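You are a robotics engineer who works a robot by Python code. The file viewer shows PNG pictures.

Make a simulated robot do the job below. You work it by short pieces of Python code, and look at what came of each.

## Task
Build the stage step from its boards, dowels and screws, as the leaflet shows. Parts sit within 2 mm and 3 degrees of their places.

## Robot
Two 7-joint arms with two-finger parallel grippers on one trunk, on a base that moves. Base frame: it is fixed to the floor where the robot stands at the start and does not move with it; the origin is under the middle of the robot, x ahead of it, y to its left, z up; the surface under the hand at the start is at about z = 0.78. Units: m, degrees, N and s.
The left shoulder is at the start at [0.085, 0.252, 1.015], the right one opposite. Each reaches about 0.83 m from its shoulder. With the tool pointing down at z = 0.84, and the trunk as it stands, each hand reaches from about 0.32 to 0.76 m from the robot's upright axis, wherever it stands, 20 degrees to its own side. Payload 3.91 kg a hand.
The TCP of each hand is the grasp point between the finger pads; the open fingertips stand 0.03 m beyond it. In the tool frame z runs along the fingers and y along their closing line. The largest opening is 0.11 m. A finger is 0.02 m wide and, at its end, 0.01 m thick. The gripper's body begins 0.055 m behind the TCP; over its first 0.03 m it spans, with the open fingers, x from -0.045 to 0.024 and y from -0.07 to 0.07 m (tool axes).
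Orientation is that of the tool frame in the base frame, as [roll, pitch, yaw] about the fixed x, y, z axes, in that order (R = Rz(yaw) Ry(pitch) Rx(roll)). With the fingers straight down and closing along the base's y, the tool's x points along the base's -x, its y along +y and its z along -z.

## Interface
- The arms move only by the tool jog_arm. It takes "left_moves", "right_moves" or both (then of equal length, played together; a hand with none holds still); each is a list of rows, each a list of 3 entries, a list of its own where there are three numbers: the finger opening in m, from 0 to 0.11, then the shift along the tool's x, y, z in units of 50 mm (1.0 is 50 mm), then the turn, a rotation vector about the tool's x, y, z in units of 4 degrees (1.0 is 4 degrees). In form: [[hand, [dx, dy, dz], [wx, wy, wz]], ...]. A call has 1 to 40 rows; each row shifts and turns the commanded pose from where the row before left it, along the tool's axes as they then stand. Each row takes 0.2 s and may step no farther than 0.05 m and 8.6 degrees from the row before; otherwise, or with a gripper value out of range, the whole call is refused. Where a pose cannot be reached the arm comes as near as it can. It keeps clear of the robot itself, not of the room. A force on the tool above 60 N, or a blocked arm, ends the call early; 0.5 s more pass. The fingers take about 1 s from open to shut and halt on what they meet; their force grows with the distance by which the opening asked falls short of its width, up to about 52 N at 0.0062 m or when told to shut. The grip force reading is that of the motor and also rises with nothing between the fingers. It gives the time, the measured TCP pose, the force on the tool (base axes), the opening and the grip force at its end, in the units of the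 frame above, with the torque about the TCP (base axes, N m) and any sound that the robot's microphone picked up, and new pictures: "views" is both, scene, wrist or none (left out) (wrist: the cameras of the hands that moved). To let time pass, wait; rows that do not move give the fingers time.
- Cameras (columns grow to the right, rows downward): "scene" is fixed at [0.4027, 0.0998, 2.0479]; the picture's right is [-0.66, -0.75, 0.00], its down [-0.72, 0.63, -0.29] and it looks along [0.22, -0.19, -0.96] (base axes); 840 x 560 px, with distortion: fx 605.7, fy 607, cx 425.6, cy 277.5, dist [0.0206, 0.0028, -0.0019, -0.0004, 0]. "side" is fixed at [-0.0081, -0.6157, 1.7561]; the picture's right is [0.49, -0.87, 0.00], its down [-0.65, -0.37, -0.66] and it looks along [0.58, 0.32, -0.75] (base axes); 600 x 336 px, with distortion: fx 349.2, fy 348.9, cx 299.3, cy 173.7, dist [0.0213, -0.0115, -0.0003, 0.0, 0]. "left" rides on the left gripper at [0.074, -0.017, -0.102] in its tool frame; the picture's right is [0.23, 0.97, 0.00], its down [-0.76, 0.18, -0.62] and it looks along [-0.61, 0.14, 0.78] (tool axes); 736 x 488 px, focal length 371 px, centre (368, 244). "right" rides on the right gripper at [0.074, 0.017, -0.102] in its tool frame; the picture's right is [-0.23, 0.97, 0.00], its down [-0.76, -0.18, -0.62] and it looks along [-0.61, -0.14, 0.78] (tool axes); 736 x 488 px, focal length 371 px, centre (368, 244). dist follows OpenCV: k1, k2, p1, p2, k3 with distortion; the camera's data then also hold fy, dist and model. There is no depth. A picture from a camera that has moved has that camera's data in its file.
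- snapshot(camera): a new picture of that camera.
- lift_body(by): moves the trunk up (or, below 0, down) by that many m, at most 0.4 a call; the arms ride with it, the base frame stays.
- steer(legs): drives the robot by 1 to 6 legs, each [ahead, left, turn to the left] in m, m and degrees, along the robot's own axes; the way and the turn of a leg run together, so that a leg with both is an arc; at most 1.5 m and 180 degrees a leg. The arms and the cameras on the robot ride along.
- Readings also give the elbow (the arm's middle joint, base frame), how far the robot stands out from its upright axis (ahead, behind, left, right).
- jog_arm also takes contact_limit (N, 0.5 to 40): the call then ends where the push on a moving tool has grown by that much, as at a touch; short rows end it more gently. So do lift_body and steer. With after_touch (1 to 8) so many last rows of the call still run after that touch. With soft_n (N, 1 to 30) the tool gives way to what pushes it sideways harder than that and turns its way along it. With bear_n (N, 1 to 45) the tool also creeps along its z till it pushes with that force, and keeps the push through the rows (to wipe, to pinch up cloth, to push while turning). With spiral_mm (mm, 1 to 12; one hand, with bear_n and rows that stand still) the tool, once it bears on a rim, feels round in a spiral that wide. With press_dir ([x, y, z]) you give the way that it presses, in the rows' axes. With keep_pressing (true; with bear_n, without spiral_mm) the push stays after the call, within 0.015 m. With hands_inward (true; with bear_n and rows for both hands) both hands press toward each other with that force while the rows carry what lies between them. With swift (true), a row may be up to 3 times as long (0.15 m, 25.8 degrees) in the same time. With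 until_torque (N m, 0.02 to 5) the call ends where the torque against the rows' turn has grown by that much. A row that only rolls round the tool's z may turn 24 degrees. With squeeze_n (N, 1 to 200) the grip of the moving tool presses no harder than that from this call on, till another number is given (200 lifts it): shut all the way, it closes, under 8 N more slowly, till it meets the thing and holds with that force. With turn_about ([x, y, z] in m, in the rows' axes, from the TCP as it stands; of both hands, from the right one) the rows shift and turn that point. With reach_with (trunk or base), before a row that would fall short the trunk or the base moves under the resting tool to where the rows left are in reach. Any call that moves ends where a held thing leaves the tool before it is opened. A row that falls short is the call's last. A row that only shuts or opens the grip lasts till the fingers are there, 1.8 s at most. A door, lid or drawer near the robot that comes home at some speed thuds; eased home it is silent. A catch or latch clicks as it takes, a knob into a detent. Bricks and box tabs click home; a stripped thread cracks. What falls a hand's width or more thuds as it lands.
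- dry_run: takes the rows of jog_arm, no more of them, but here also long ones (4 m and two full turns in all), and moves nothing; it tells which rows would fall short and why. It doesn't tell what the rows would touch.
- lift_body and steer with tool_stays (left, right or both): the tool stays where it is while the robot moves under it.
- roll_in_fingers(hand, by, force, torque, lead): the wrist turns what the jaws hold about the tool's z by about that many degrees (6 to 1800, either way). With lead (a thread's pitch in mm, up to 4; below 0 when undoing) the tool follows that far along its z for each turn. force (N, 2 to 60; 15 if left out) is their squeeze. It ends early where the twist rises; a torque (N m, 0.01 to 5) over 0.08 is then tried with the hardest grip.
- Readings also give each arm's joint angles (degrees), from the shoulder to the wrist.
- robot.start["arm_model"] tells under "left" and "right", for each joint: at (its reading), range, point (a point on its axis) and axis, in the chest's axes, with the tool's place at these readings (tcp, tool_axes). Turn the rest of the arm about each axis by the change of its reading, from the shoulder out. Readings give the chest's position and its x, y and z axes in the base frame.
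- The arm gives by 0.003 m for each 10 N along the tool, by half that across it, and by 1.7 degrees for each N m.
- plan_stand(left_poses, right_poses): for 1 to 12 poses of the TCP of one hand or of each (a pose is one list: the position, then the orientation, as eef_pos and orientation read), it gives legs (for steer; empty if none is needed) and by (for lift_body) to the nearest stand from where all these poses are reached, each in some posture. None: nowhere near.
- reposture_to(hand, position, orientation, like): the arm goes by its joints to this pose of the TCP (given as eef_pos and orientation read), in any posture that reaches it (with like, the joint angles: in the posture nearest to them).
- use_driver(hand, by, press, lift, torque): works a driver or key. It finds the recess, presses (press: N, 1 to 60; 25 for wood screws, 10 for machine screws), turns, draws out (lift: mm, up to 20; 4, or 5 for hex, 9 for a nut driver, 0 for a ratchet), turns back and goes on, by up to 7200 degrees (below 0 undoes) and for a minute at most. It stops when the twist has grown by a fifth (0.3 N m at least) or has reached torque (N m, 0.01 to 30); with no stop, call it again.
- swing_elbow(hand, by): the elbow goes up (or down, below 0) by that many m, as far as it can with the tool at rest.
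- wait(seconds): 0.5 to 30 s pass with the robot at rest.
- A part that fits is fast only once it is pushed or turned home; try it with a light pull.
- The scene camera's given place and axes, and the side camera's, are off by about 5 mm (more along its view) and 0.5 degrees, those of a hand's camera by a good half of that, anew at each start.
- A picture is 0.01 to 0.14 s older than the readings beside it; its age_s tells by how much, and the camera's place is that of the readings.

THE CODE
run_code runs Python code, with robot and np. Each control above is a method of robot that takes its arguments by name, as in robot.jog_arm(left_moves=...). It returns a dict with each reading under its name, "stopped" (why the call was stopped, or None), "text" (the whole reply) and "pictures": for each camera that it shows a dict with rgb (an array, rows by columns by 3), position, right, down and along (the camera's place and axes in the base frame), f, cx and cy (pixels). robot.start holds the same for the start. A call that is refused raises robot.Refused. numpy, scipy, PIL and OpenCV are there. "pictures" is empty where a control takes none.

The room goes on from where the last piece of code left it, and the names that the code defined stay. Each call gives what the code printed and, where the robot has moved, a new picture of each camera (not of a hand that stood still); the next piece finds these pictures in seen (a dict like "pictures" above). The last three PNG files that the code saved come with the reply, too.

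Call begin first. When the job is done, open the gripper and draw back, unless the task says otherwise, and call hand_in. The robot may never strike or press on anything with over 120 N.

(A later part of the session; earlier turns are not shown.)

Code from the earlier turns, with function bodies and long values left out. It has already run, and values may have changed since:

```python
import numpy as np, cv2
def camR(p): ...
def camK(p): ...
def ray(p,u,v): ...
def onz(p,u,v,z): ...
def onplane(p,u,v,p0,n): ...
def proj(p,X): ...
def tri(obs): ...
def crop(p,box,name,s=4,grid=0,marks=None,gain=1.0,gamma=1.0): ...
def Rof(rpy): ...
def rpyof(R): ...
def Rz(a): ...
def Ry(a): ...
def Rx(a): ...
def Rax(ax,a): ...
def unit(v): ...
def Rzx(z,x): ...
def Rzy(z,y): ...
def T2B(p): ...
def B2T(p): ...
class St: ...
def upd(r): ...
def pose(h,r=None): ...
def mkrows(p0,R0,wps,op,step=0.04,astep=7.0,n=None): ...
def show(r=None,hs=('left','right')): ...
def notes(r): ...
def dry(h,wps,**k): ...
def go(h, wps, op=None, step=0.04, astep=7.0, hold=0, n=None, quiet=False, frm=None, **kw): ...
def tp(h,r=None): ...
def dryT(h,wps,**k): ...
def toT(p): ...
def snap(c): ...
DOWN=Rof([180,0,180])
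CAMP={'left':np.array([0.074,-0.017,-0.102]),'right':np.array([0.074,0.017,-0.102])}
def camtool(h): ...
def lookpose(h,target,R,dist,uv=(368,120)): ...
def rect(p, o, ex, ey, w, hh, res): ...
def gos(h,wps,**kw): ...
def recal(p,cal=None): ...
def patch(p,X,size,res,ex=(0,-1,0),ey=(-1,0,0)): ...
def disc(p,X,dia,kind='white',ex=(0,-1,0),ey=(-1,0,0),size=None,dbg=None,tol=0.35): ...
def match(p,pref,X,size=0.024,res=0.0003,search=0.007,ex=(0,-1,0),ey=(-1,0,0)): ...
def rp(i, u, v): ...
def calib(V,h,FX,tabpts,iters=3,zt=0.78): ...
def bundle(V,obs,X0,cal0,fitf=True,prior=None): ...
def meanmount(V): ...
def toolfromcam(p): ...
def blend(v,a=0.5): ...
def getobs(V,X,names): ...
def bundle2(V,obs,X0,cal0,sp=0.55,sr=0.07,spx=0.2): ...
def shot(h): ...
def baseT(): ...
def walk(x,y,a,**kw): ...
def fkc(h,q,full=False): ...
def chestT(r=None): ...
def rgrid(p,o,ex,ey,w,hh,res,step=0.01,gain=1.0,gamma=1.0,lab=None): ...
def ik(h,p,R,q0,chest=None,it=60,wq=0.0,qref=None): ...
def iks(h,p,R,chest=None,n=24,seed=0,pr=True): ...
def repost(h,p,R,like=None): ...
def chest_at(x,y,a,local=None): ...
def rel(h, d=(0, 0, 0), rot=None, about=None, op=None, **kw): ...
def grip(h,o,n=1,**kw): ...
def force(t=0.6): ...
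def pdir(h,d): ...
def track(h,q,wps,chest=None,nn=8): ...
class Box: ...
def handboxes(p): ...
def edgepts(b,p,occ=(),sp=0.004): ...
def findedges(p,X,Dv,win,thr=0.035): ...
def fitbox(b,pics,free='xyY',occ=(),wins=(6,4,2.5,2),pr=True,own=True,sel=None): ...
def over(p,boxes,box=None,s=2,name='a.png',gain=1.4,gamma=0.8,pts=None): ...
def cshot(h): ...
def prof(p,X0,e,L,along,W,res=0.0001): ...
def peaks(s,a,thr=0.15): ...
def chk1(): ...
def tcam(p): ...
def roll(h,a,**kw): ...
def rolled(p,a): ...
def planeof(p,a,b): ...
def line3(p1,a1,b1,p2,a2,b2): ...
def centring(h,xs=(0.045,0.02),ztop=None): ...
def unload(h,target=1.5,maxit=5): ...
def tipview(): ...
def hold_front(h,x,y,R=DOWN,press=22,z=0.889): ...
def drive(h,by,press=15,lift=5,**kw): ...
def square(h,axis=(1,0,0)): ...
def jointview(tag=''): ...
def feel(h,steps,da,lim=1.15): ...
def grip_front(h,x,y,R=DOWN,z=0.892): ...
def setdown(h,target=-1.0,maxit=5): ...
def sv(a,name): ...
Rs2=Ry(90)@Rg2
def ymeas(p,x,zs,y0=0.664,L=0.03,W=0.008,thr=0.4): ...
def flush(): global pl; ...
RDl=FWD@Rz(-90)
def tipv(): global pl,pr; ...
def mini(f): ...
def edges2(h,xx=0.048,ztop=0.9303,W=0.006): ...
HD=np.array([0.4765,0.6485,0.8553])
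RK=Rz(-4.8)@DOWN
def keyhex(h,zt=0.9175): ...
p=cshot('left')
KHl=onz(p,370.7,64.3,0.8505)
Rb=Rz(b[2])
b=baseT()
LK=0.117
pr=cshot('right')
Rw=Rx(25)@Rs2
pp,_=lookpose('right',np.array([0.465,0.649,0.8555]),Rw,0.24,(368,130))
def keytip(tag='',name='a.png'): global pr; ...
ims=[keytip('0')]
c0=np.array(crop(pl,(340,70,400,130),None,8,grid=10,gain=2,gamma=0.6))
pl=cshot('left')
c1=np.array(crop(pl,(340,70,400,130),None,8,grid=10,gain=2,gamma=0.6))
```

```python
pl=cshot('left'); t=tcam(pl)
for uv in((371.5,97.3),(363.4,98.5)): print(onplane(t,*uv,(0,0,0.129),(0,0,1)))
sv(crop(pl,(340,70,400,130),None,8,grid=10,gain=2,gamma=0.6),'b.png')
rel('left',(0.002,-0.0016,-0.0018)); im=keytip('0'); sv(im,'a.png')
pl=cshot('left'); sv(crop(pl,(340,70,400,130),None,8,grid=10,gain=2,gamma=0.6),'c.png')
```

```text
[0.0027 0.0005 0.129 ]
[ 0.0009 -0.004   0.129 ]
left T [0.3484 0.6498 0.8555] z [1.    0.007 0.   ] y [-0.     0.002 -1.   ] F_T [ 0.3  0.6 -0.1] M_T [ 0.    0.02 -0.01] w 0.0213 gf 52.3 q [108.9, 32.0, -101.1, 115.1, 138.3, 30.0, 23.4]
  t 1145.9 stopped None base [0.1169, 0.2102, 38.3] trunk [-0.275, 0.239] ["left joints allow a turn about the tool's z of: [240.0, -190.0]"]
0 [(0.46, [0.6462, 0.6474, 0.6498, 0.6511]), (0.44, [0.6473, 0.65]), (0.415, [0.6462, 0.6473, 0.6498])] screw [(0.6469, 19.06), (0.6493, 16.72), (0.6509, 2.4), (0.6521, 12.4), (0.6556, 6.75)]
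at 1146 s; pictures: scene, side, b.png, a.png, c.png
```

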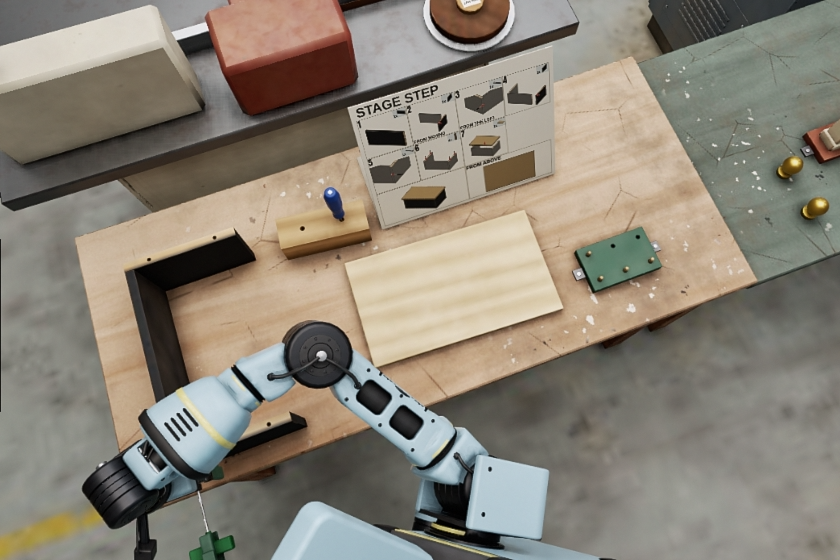

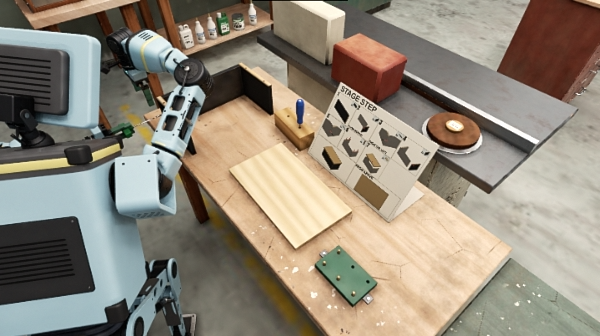

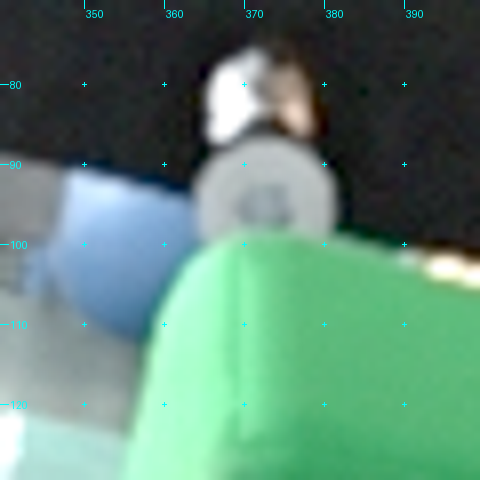

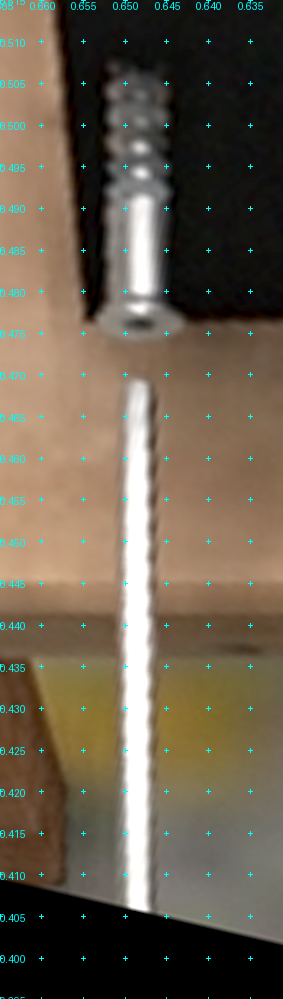

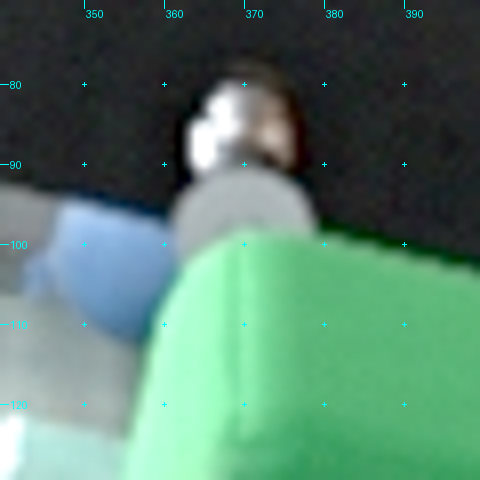

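```python
gos('right',[(np.array([0.585,0.6495,0.99]),Rz(0.3)@DOWN)],op=0.06,step=0.03)
r=gos('right',[(np.array([0.585,0.6495,0.889]),Rz(0.3)@DOWN)],step=0.01,contact_limit=3)
for i in range(3):
    c=edges2('right'); off=c+0.0013; print('off',off)
    if abs(off)<0.0006 or abs(off)>0.004: break
    rel('right',(0,off*0.8,0),quiet=True)
if abs(off)<0.0012:
    grip('right',0.023,n=2); grip('right',0.0,n=3,squeeze_n=200); force()
    grip('right',0.0,n=8,bear_n=22,keep_pressing=True); force()
    edges2('right')
pl=cshot('left'); sv(crop(pl,(340,70,400,130),None,8,grid=10,gain=2,gamma=0.6),'c.png')
```

```text
right T [0.5838 0.6488 0.9884] z [-0.002 -0.002 -1.   ] y [-0.005  1.    -0.002] F_T [-0.3  0.5 -0.2] M_T [ 0.03 -0.04  0.04] w 0.0597 gf 0.2 q [149.0, 30.6, -104.3, 64.3, 109.3, -97.5, 91.1]
  t 1147.8 stopped None base [0.1169, 0.2102, 38.3] trunk [-0.275, 0.239] ["right joints allow a turn about the tool's z of: [80.0, -260.0]"]
right T [0.5853 0.6525 0.8914] z [-0.002 -0.002 -1.   ] y [-0.005  1.    -0.002] F_T [-0.1  0.1  0. ] M_T [ 0.01 -0.01 -0.02] w 0.0597 gf 0.0 q [141.6, 33.3, -107.6, 70.9, 105.9, -86.9, 93.8]
  t 1152.3 stopped None base [0.1169, 0.2102, 38.3] trunk [-0.275, 0.239] ["right joints allow a turn about the tool's z of: [80.0, -260.0]"]
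edges (4.86, -0.0114, 0.0058) [(-0.0114, 46.93), (-0.0108, 2.65), (0.0058, 4.86), (0.0067, 1.58), (0.0131, 18.52), (0.0148, 3.29), (0.0156, 1.56)]
off -0.0015000000000000005
edges (4.67, -0.0105, 0.0069) [(-0.0112, 1.99), (-0.0105, 46.48), (-0.0099, 2.58), (0.0069, 4.67), (0.0078, 1.75), (0.0134, 18.78), (0.0151, 3.3)]
off -0.0005000000000000004
right T [0.584  0.6495 0.8913] z [-0.002 -0.002 -1.   ] y [-0.005  1.    -0.002] F_T [-0.1  0.2 -0.2] M_T [-0.02 -0.04  0.01] w 0.0228 gf 0.0 q [141.6, 33.5, -107.6, 71.3, 105.8, -86.9, 94.0]
  t 1153.7 stopped None base [0.1169, 0.2102, 38.3] trunk [-0.275, 0.239] ['left_mean force: [-0.16, -0.1, -0.62]', 'right_mean force: [-0.02, -0.18, 0.07]', "right joints allow a turn about the tool's z of: [80.0, -260.0]"]
right T [0.584  0.6495 0.8913] z [-0.002 -0.    -1.   ] y [-0.005  1.     0.   ] F_T [-0.1 -0.3  0.6] M_T [-0.01  0.01 -0.02] w 0.0179 gf 51.9 q [141.6, 33.6, -107.6, 71.4, 105.8, -86.8, 94.0]
  t 1154.7 stopped None base [0.1169, 0.2102, 38.3] trunk [-0.275, 0.239] ['left_mean force: [0.15, 0.0, -0.83]', 'right_mean force: [0.11, -0.43, 0.12]', "right joints allow a turn about the tool's z of: [80.0, -260.0]"]
left F [ 0.3 -0.  -1.1] M [0.02 0.03 0.02] right F [-0.2 -0.1  0.4] M [0.05 0.01 0.04]
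right T [0.584  0.6495 0.8913] z [-0.002 -0.    -1.   ] y [-0.005  1.     0.   ] F_T [ 1.6 -2.3 22.4] M_T [-0.3   0.05  0.02] w 0.0179 gf 51.8 q [141.2, 33.4, -107.2, 70.9, 105.6, -87.0, 93.8]
  t 1157.3 stopped None base [0.1169, 0.2102, 38.3] trunk [-0.275, 0.239] ['left_mean force: [-0.26, 0.1, -0.62]', 'right_mean force: [1.63, -1.65, 18.38]', 'right_still pressing with: 22', "right joints allow a turn about the tool's z of: [80.0, -260.0]"]
left F [ 0.1 -0.2 -0.8] M [-0.03  0.02  0.  ] right F [ 2.3 -1.6 22.9] M [-0.31  0.07  0.01]
edges (5.11, -0.01, 0.0073) [(-0.0107, 1.53), (-0.01, 48.34), (-0.0094, 2.75), (0.0073, 5.11), (0.0082, 2.43), (0.0134, 19.93), (0.0151, 3.9), (0.016, 1.7)]
at 1158 s; pictures: scene, right, side, a.png, c.png
```

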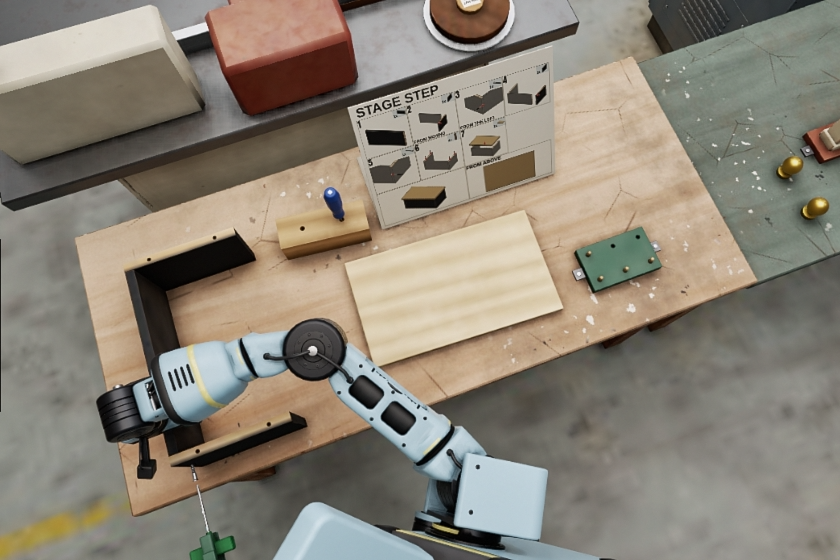

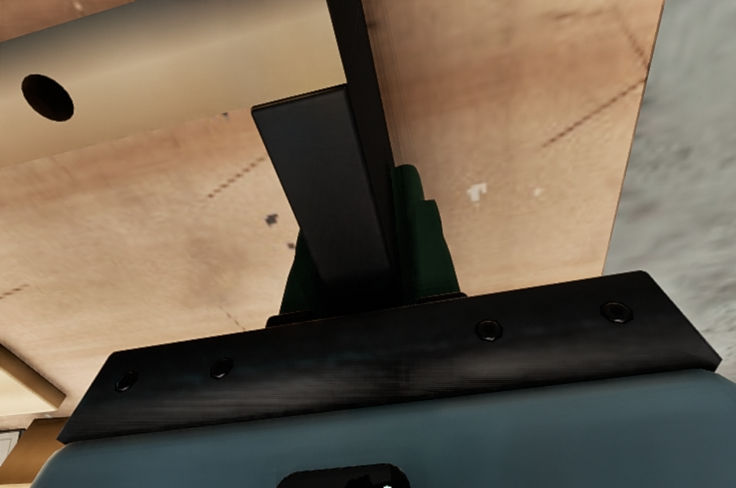

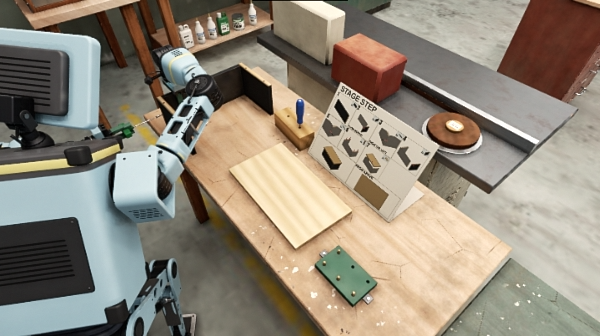

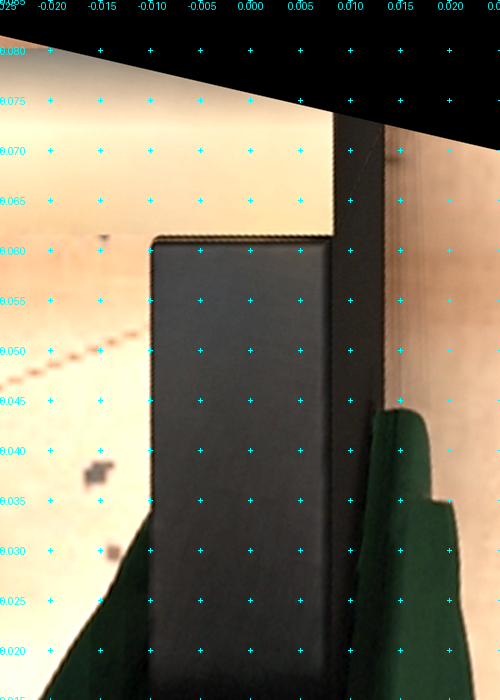

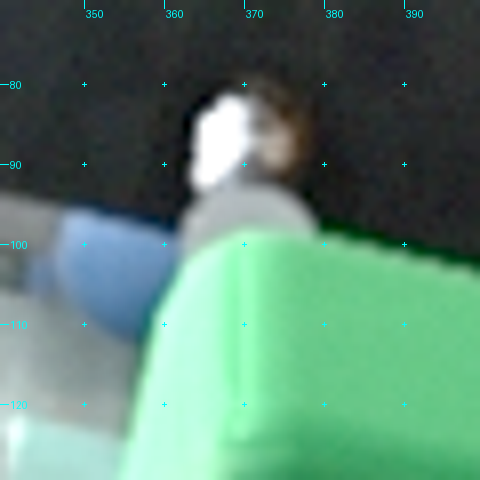

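```python
rel('left',(0,0.001,-0.0003),quiet=True)
TOT=0
def jv():
    global pl,pr
    pl=cshot('left'); edges2('right'); ps=snap('scene')
    sv(crop(pl,(180,0,620,200),None,3,grid=20,gain=2,gamma=0.6),'b.png')
    sv(crop(ps,(150,400,330,540),None,6,grid=20,gain=1.3,gamma=0.8),'c.png')
r=drive('left',720,press=12)
jv()
```

```text
left T [0.3652 0.6488 0.8572] z [ 1.    -0.009  0.   ] y [-0.    -0.028  1.   ] F_T [-0.1 -0.7 -2.1] M_T [ 0.    0.13 -0.01] w 0.0213 gf 52.0 q [146.2, 3.9, -147.3, 111.5, 133.4, 63.7, -110.1]
right T [0.5873 0.6492 0.8906] z [-0.004  0.003 -1.   ] y [-0.005  1.     0.003] F_T [ 4.5 -0.8 21.1] M_T [-0.07  0.21  0.09] w 0.0179 gf 51.4 q [140.4, 33.7, -106.4, 70.7, 104.9, -87.0, 93.5]
  t 1217.3 stopped None base [0.1169, 0.2101, 38.3] trunk [-0.275, 0.239] ['right_still pressing with: 22', 'turned: 718.0']
moved [ 0.0162 -0.0012  0.0029]
edges (4.91, -0.01, 0.0073) [(-0.0107, 1.86), (-0.01, 46.7), (-0.0094, 2.6), (0.0073, 4.91), (0.0082, 2.02), (0.0134, 18.24), (0.0151, 3.63), (0.016, 1.5)]
at 1217 s; pictures: scene, left, side, a.png, b.png, c.png
```

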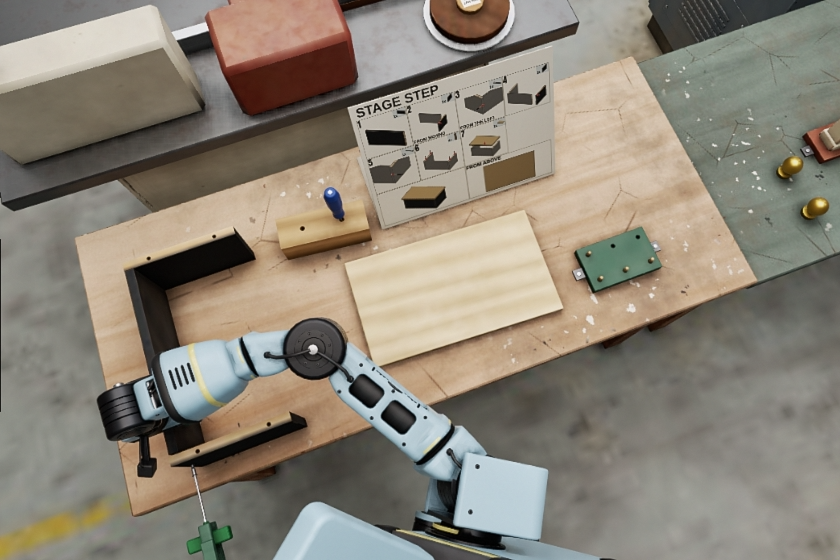

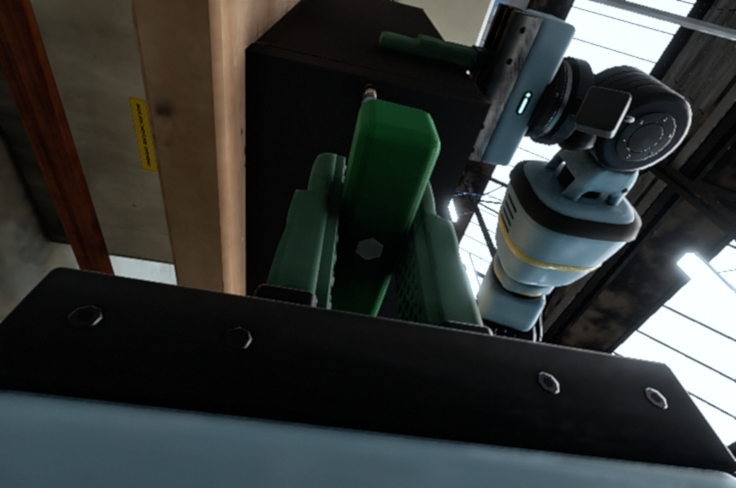

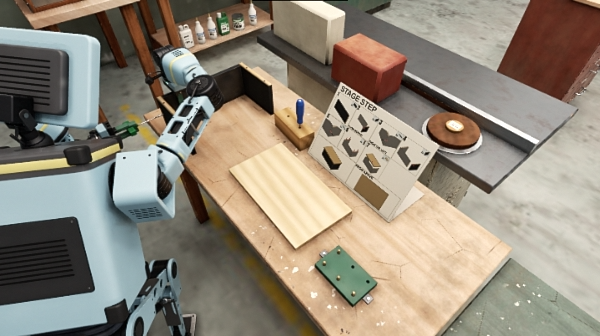

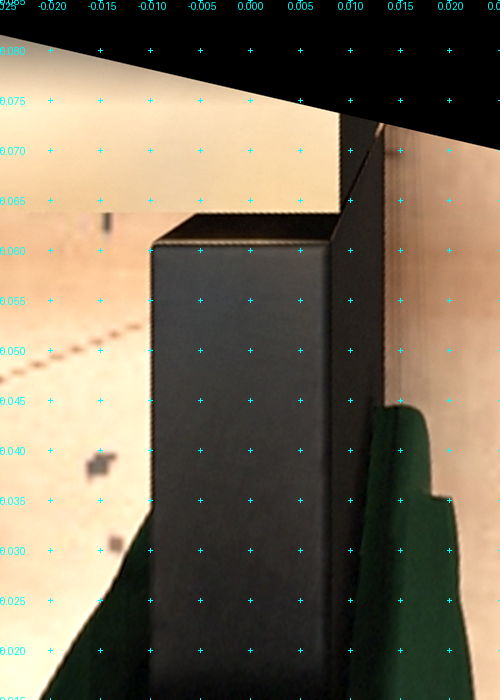

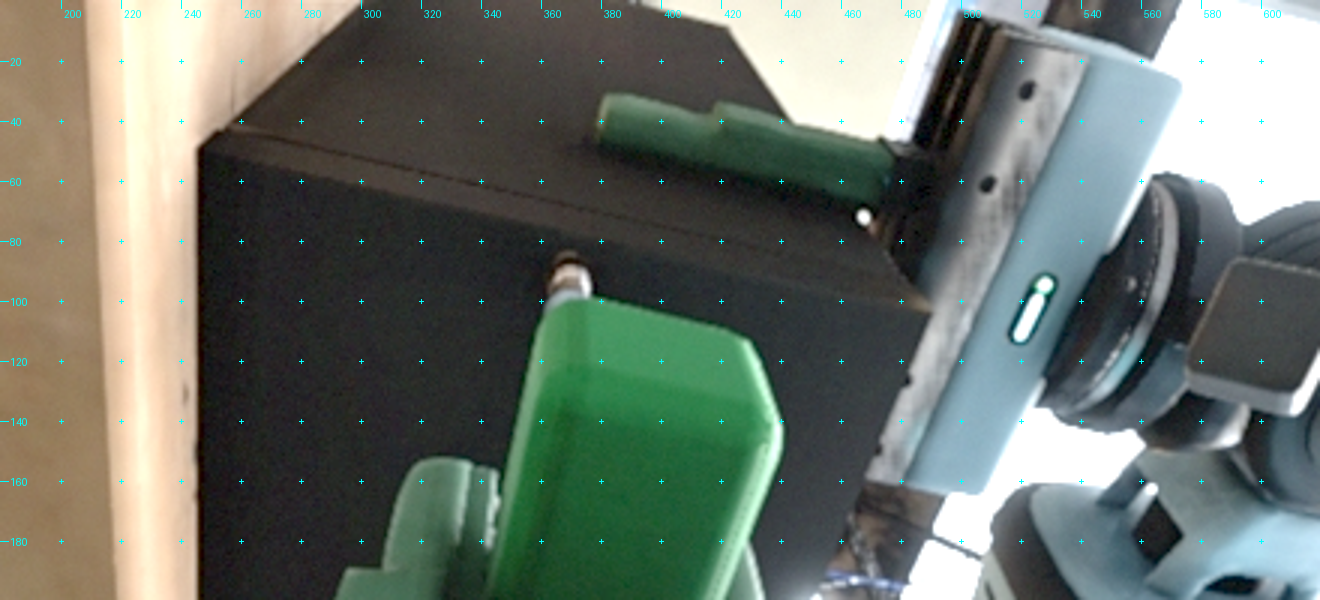

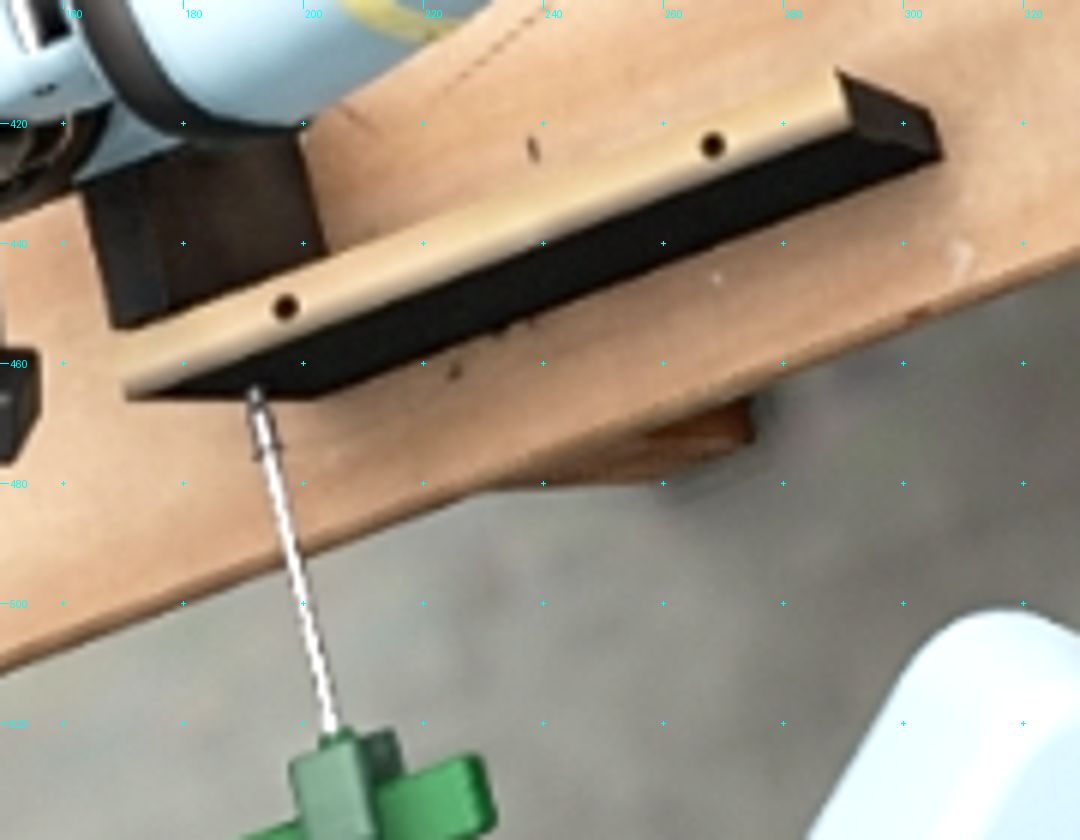

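```python
TOT+=718
square('left')
r=drive('left',720,press=12)
jv()
```

```text
lean 0.5000000000000078
left T [0.3716 0.6485 0.8554] z [1.    0.015 0.002] y [ 0.006 -0.309 -0.951] F_T [ 0.2  0.4 -0.7] M_T [-0.    0.04 -0.01] w 0.0213 gf 52.0 q [123.7, 23.3, -117.8, 111.0, 133.6, 40.6, 60.0]
right T [0.5876 0.6491 0.8902] z [-0.009  0.003 -1.   ] y [-0.007  1.     0.003] F_T [ 6.5 -2.  23.2] M_T [-0.14 -0.02  0.02] w 0.0179 gf 52.2 q [140.3, 33.8, -105.9, 70.7, 104.8, -87.4, 93.4]
  t 1254.2 stopped None base [0.1169, 0.2102, 38.3] trunk [-0.275, 0.24] ['right_still pressing with: 22', 'turned: 718.0']
moved [ 0.0059 -0.0003 -0.0013]
edges (4.82, -0.0101, 0.0073) [(-0.0107, 2.03), (-0.0101, 46.3), (-0.0094, 2.58), (0.0073, 4.82), (0.0082, 1.95), (0.0134, 18.26), (0.0151, 3.45)]
at 1254 s; pictures: scene, left, side, a.png, b.png, c.png
```

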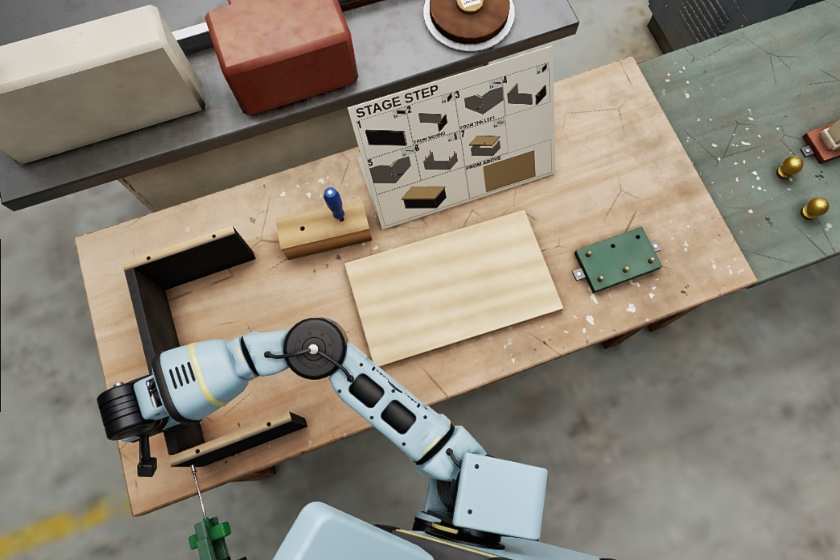

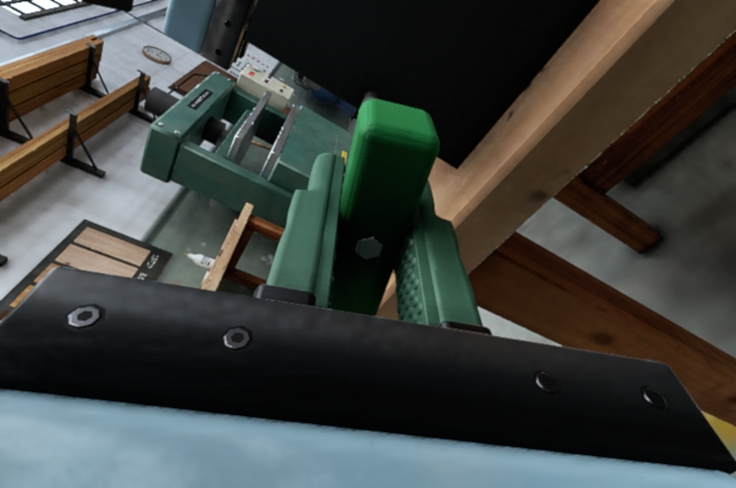

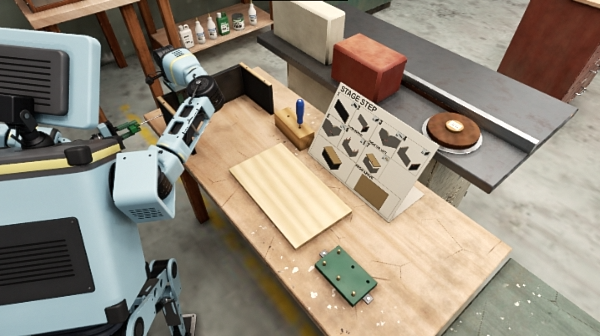

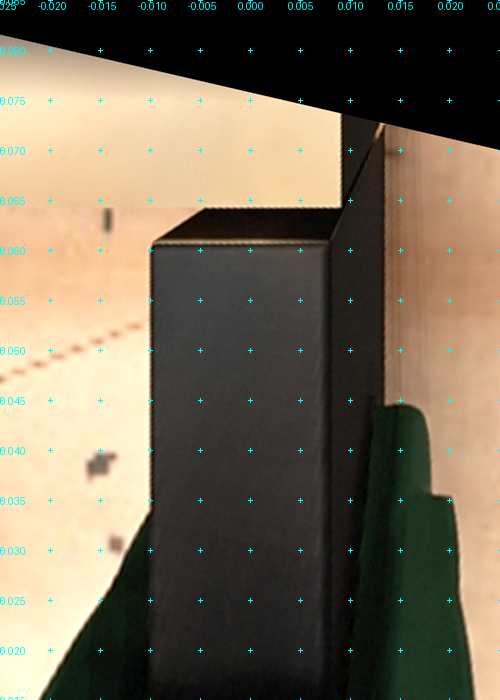

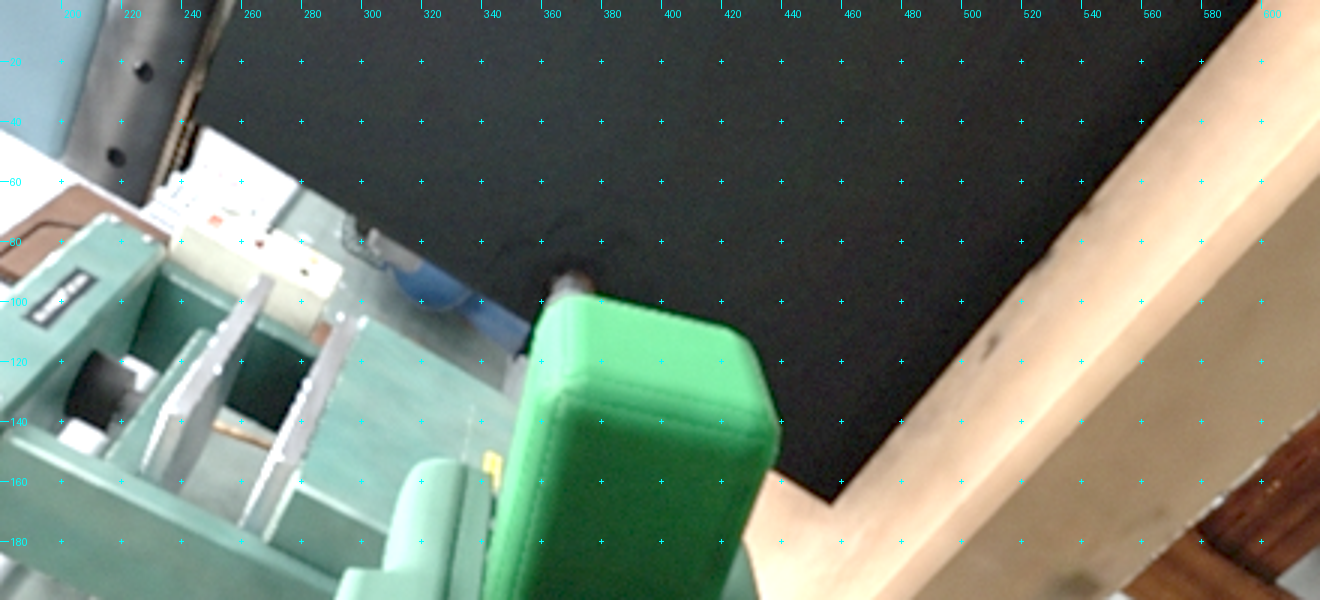

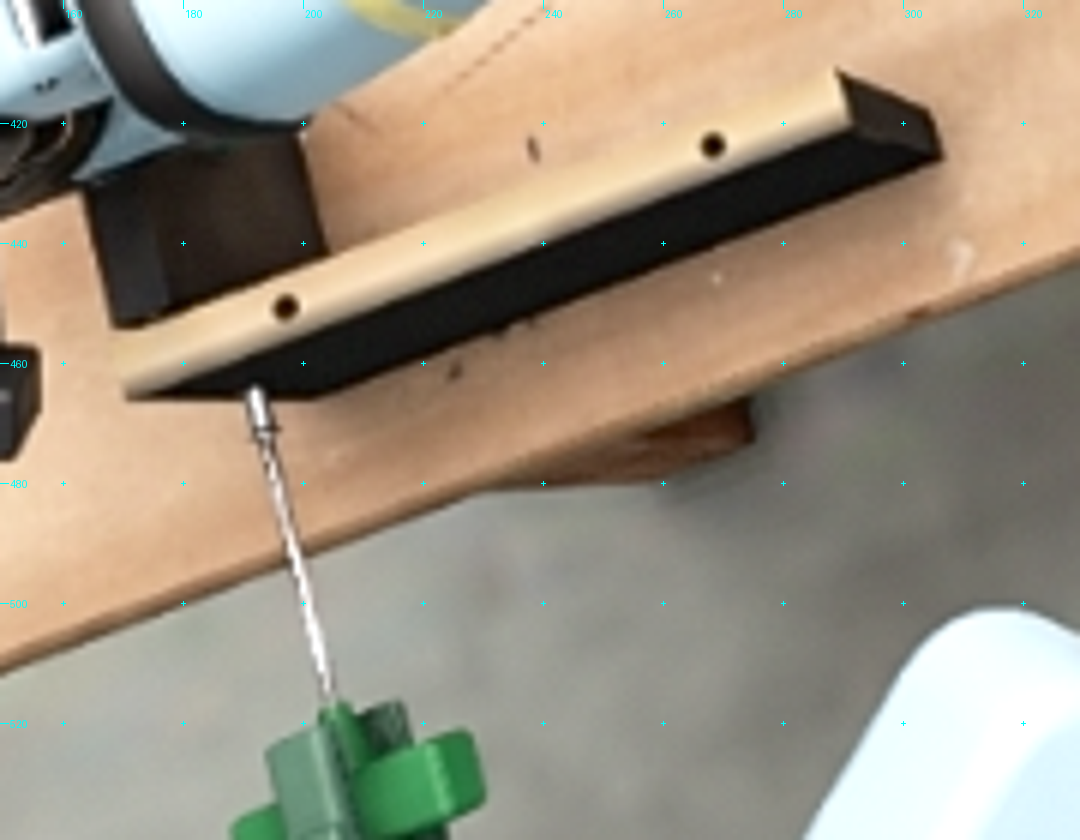

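```python
TOT+=718
for i in range(2):
    square('left')
    r=drive('left',720,press=12); TOT+=r.get('turned',0)
    if r['stopped']: break
print(TOT)
jv()
```

```text
lean 0.8363265697655179
left T [0.379  0.6486 0.8569] z [ 1.   -0.01  0.  ] y [0.005 0.509 0.861] F_T [-0.2 -0.6 -1.1] M_T [-0.    0.09 -0.12] w 0.0213 gf 51.6 q [147.0, 1.9, -147.2, 109.6, 134.7, 63.3, -76.4]
right T [0.5872 0.6508 0.8894] z [-0.004  0.009 -1.   ] y [-0.007  1.     0.009] F_T [ 6.4 -2.1 21.5] M_T [-0.08  0.26  0.07] w 0.0179 gf 51.2 q [140.7, 33.9, -106.3, 71.0, 105.0, -87.1, 93.6]
  t 1302.9 stopped None base [0.1169, 0.2102, 38.3] trunk [-0.274, 0.24] ['right_still pressing with: 22', 'turned: 717.0']
moved [ 0.0066 -0.001   0.0003]
lean 0.600000000000001
left T [0.3841 0.6485 0.8554] z [1.    0.011 0.012] y [-0.005  0.909 -0.418] F_T [ 0.7 -1.  -1.7] M_T [ 0.05  0.13 -0.05] w 0.0213 gf 52.0 q [136.0, 13.8, -131.7, 109.2, 133.3, 51.2, -8.4]
right T [0.5861 0.6506 0.8889] z [-0.005  0.005 -1.   ] y [-0.007  1.     0.005] F_T [ 6.  -3.1 23.5] M_T [-0.24  0.3   0.07] w 0.0179 gf 52.5 q [141.0, 33.9, -106.1, 71.0, 105.0, -87.5, 93.6]
  t 1361.6 stopped None base [0.1169, 0.2102, 38.3] trunk [-0.269, 0.245] ['right_still pressing with: 22', 'turned: 717.0']
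moved [ 0.0073  0.0001 -0.0016]
2870.0
edges (4.62, -0.0102, 0.0072) [(-0.0109, 1.77), (-0.0102, 45.67), (-0.0096, 2.78), (0.0072, 4.62), (0.0081, 1.76), (0.0135, 17.87), (0.0152, 3.28), (0.016, 1.8)]
at 1362 s; pictures: scene, left, side, a.png, b.png, c.png
```

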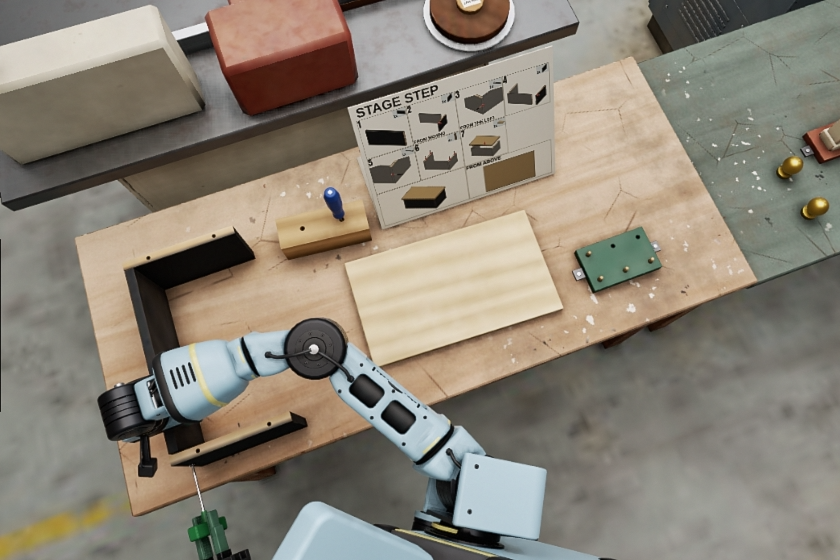

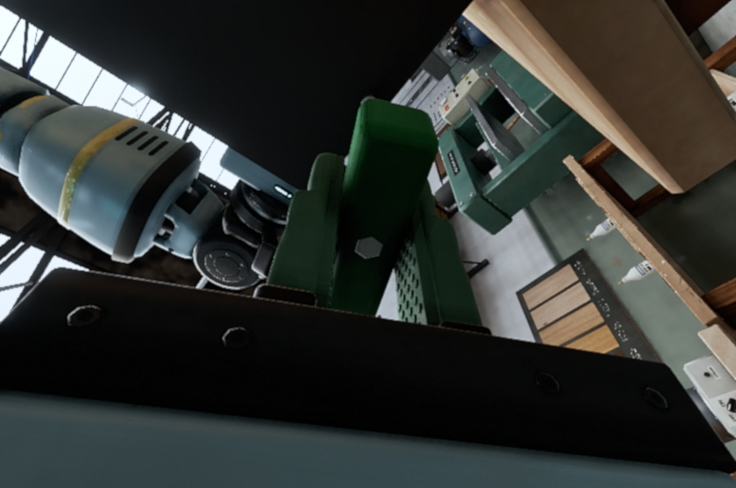

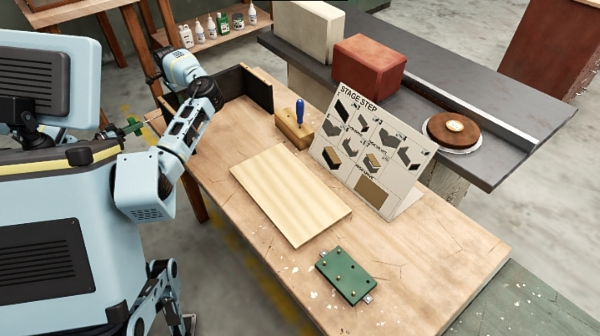

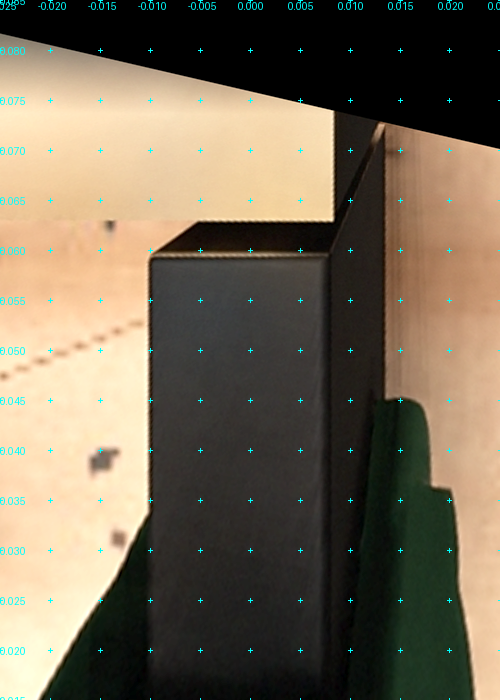

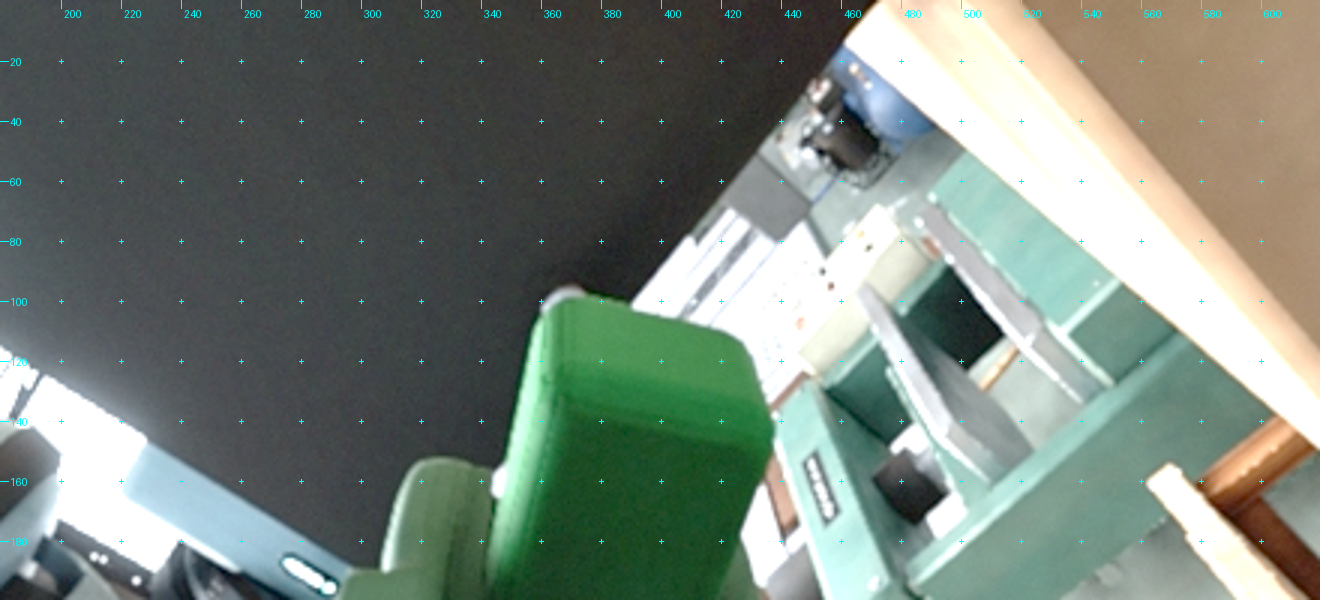

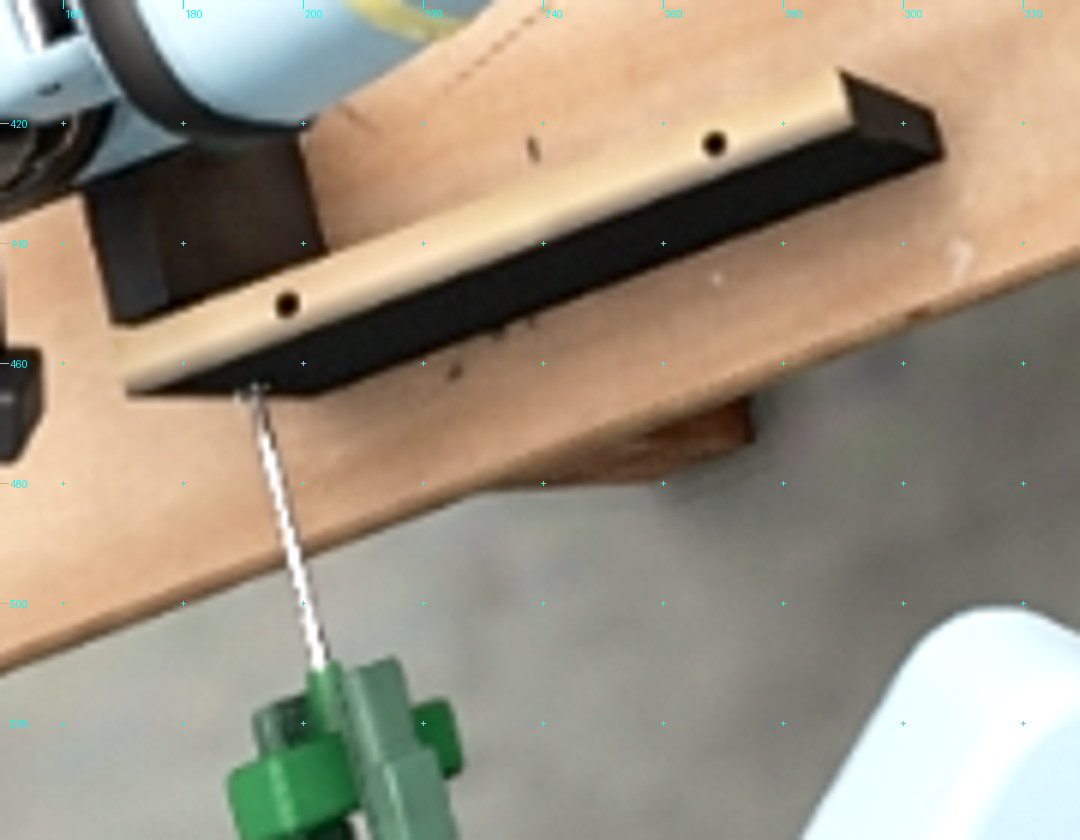

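```python
square('left')
r=drive('left',450,press=12); TOT+=r.get('turned',0); print(TOT)
jv()
```

```text
lean 0.9664941080381795
left T [0.3869 0.6495 0.8569] z [ 1.     0.014 -0.007] y [ 0.003 -0.598 -0.802] F_T [ 0.6 -0.3 -1.2] M_T [ 0.03  0.06 -0.14] w 0.0213 gf 52.5 q [115.2, 24.6, -106.1, 108.8, 139.4, 32.8, 66.0]
right T [0.586  0.6502 0.8883] z [-0.005  0.005 -1.   ] y [-0.007  1.     0.005] F_T [ 5.4 -1.3 22.6] M_T [-0.13  0.15 -0.01] w 0.0179 gf 51.9 q [140.2, 34.0, -104.7, 71.1, 103.9, -88.0, 93.9]
  t 1404.4 stopped None base [0.1168, 0.2102, 38.3] trunk [-0.271, 0.244] ['right_still pressing with: 22', 'turned: 446.0']
moved [ 0.0018 -0.0013 -0.0002]
3316.0
edges (4.94, -0.0103, 0.0072) [(-0.0109, 2.03), (-0.0103, 48.71), (-0.0097, 2.72), (0.0072, 4.94), (0.0081, 2.35), (0.0135, 19.01), (0.0152, 3.53), (0.016, 2.13)]
at 1404 s; pictures: scene, left, side, a.png, b.png, c.png
```

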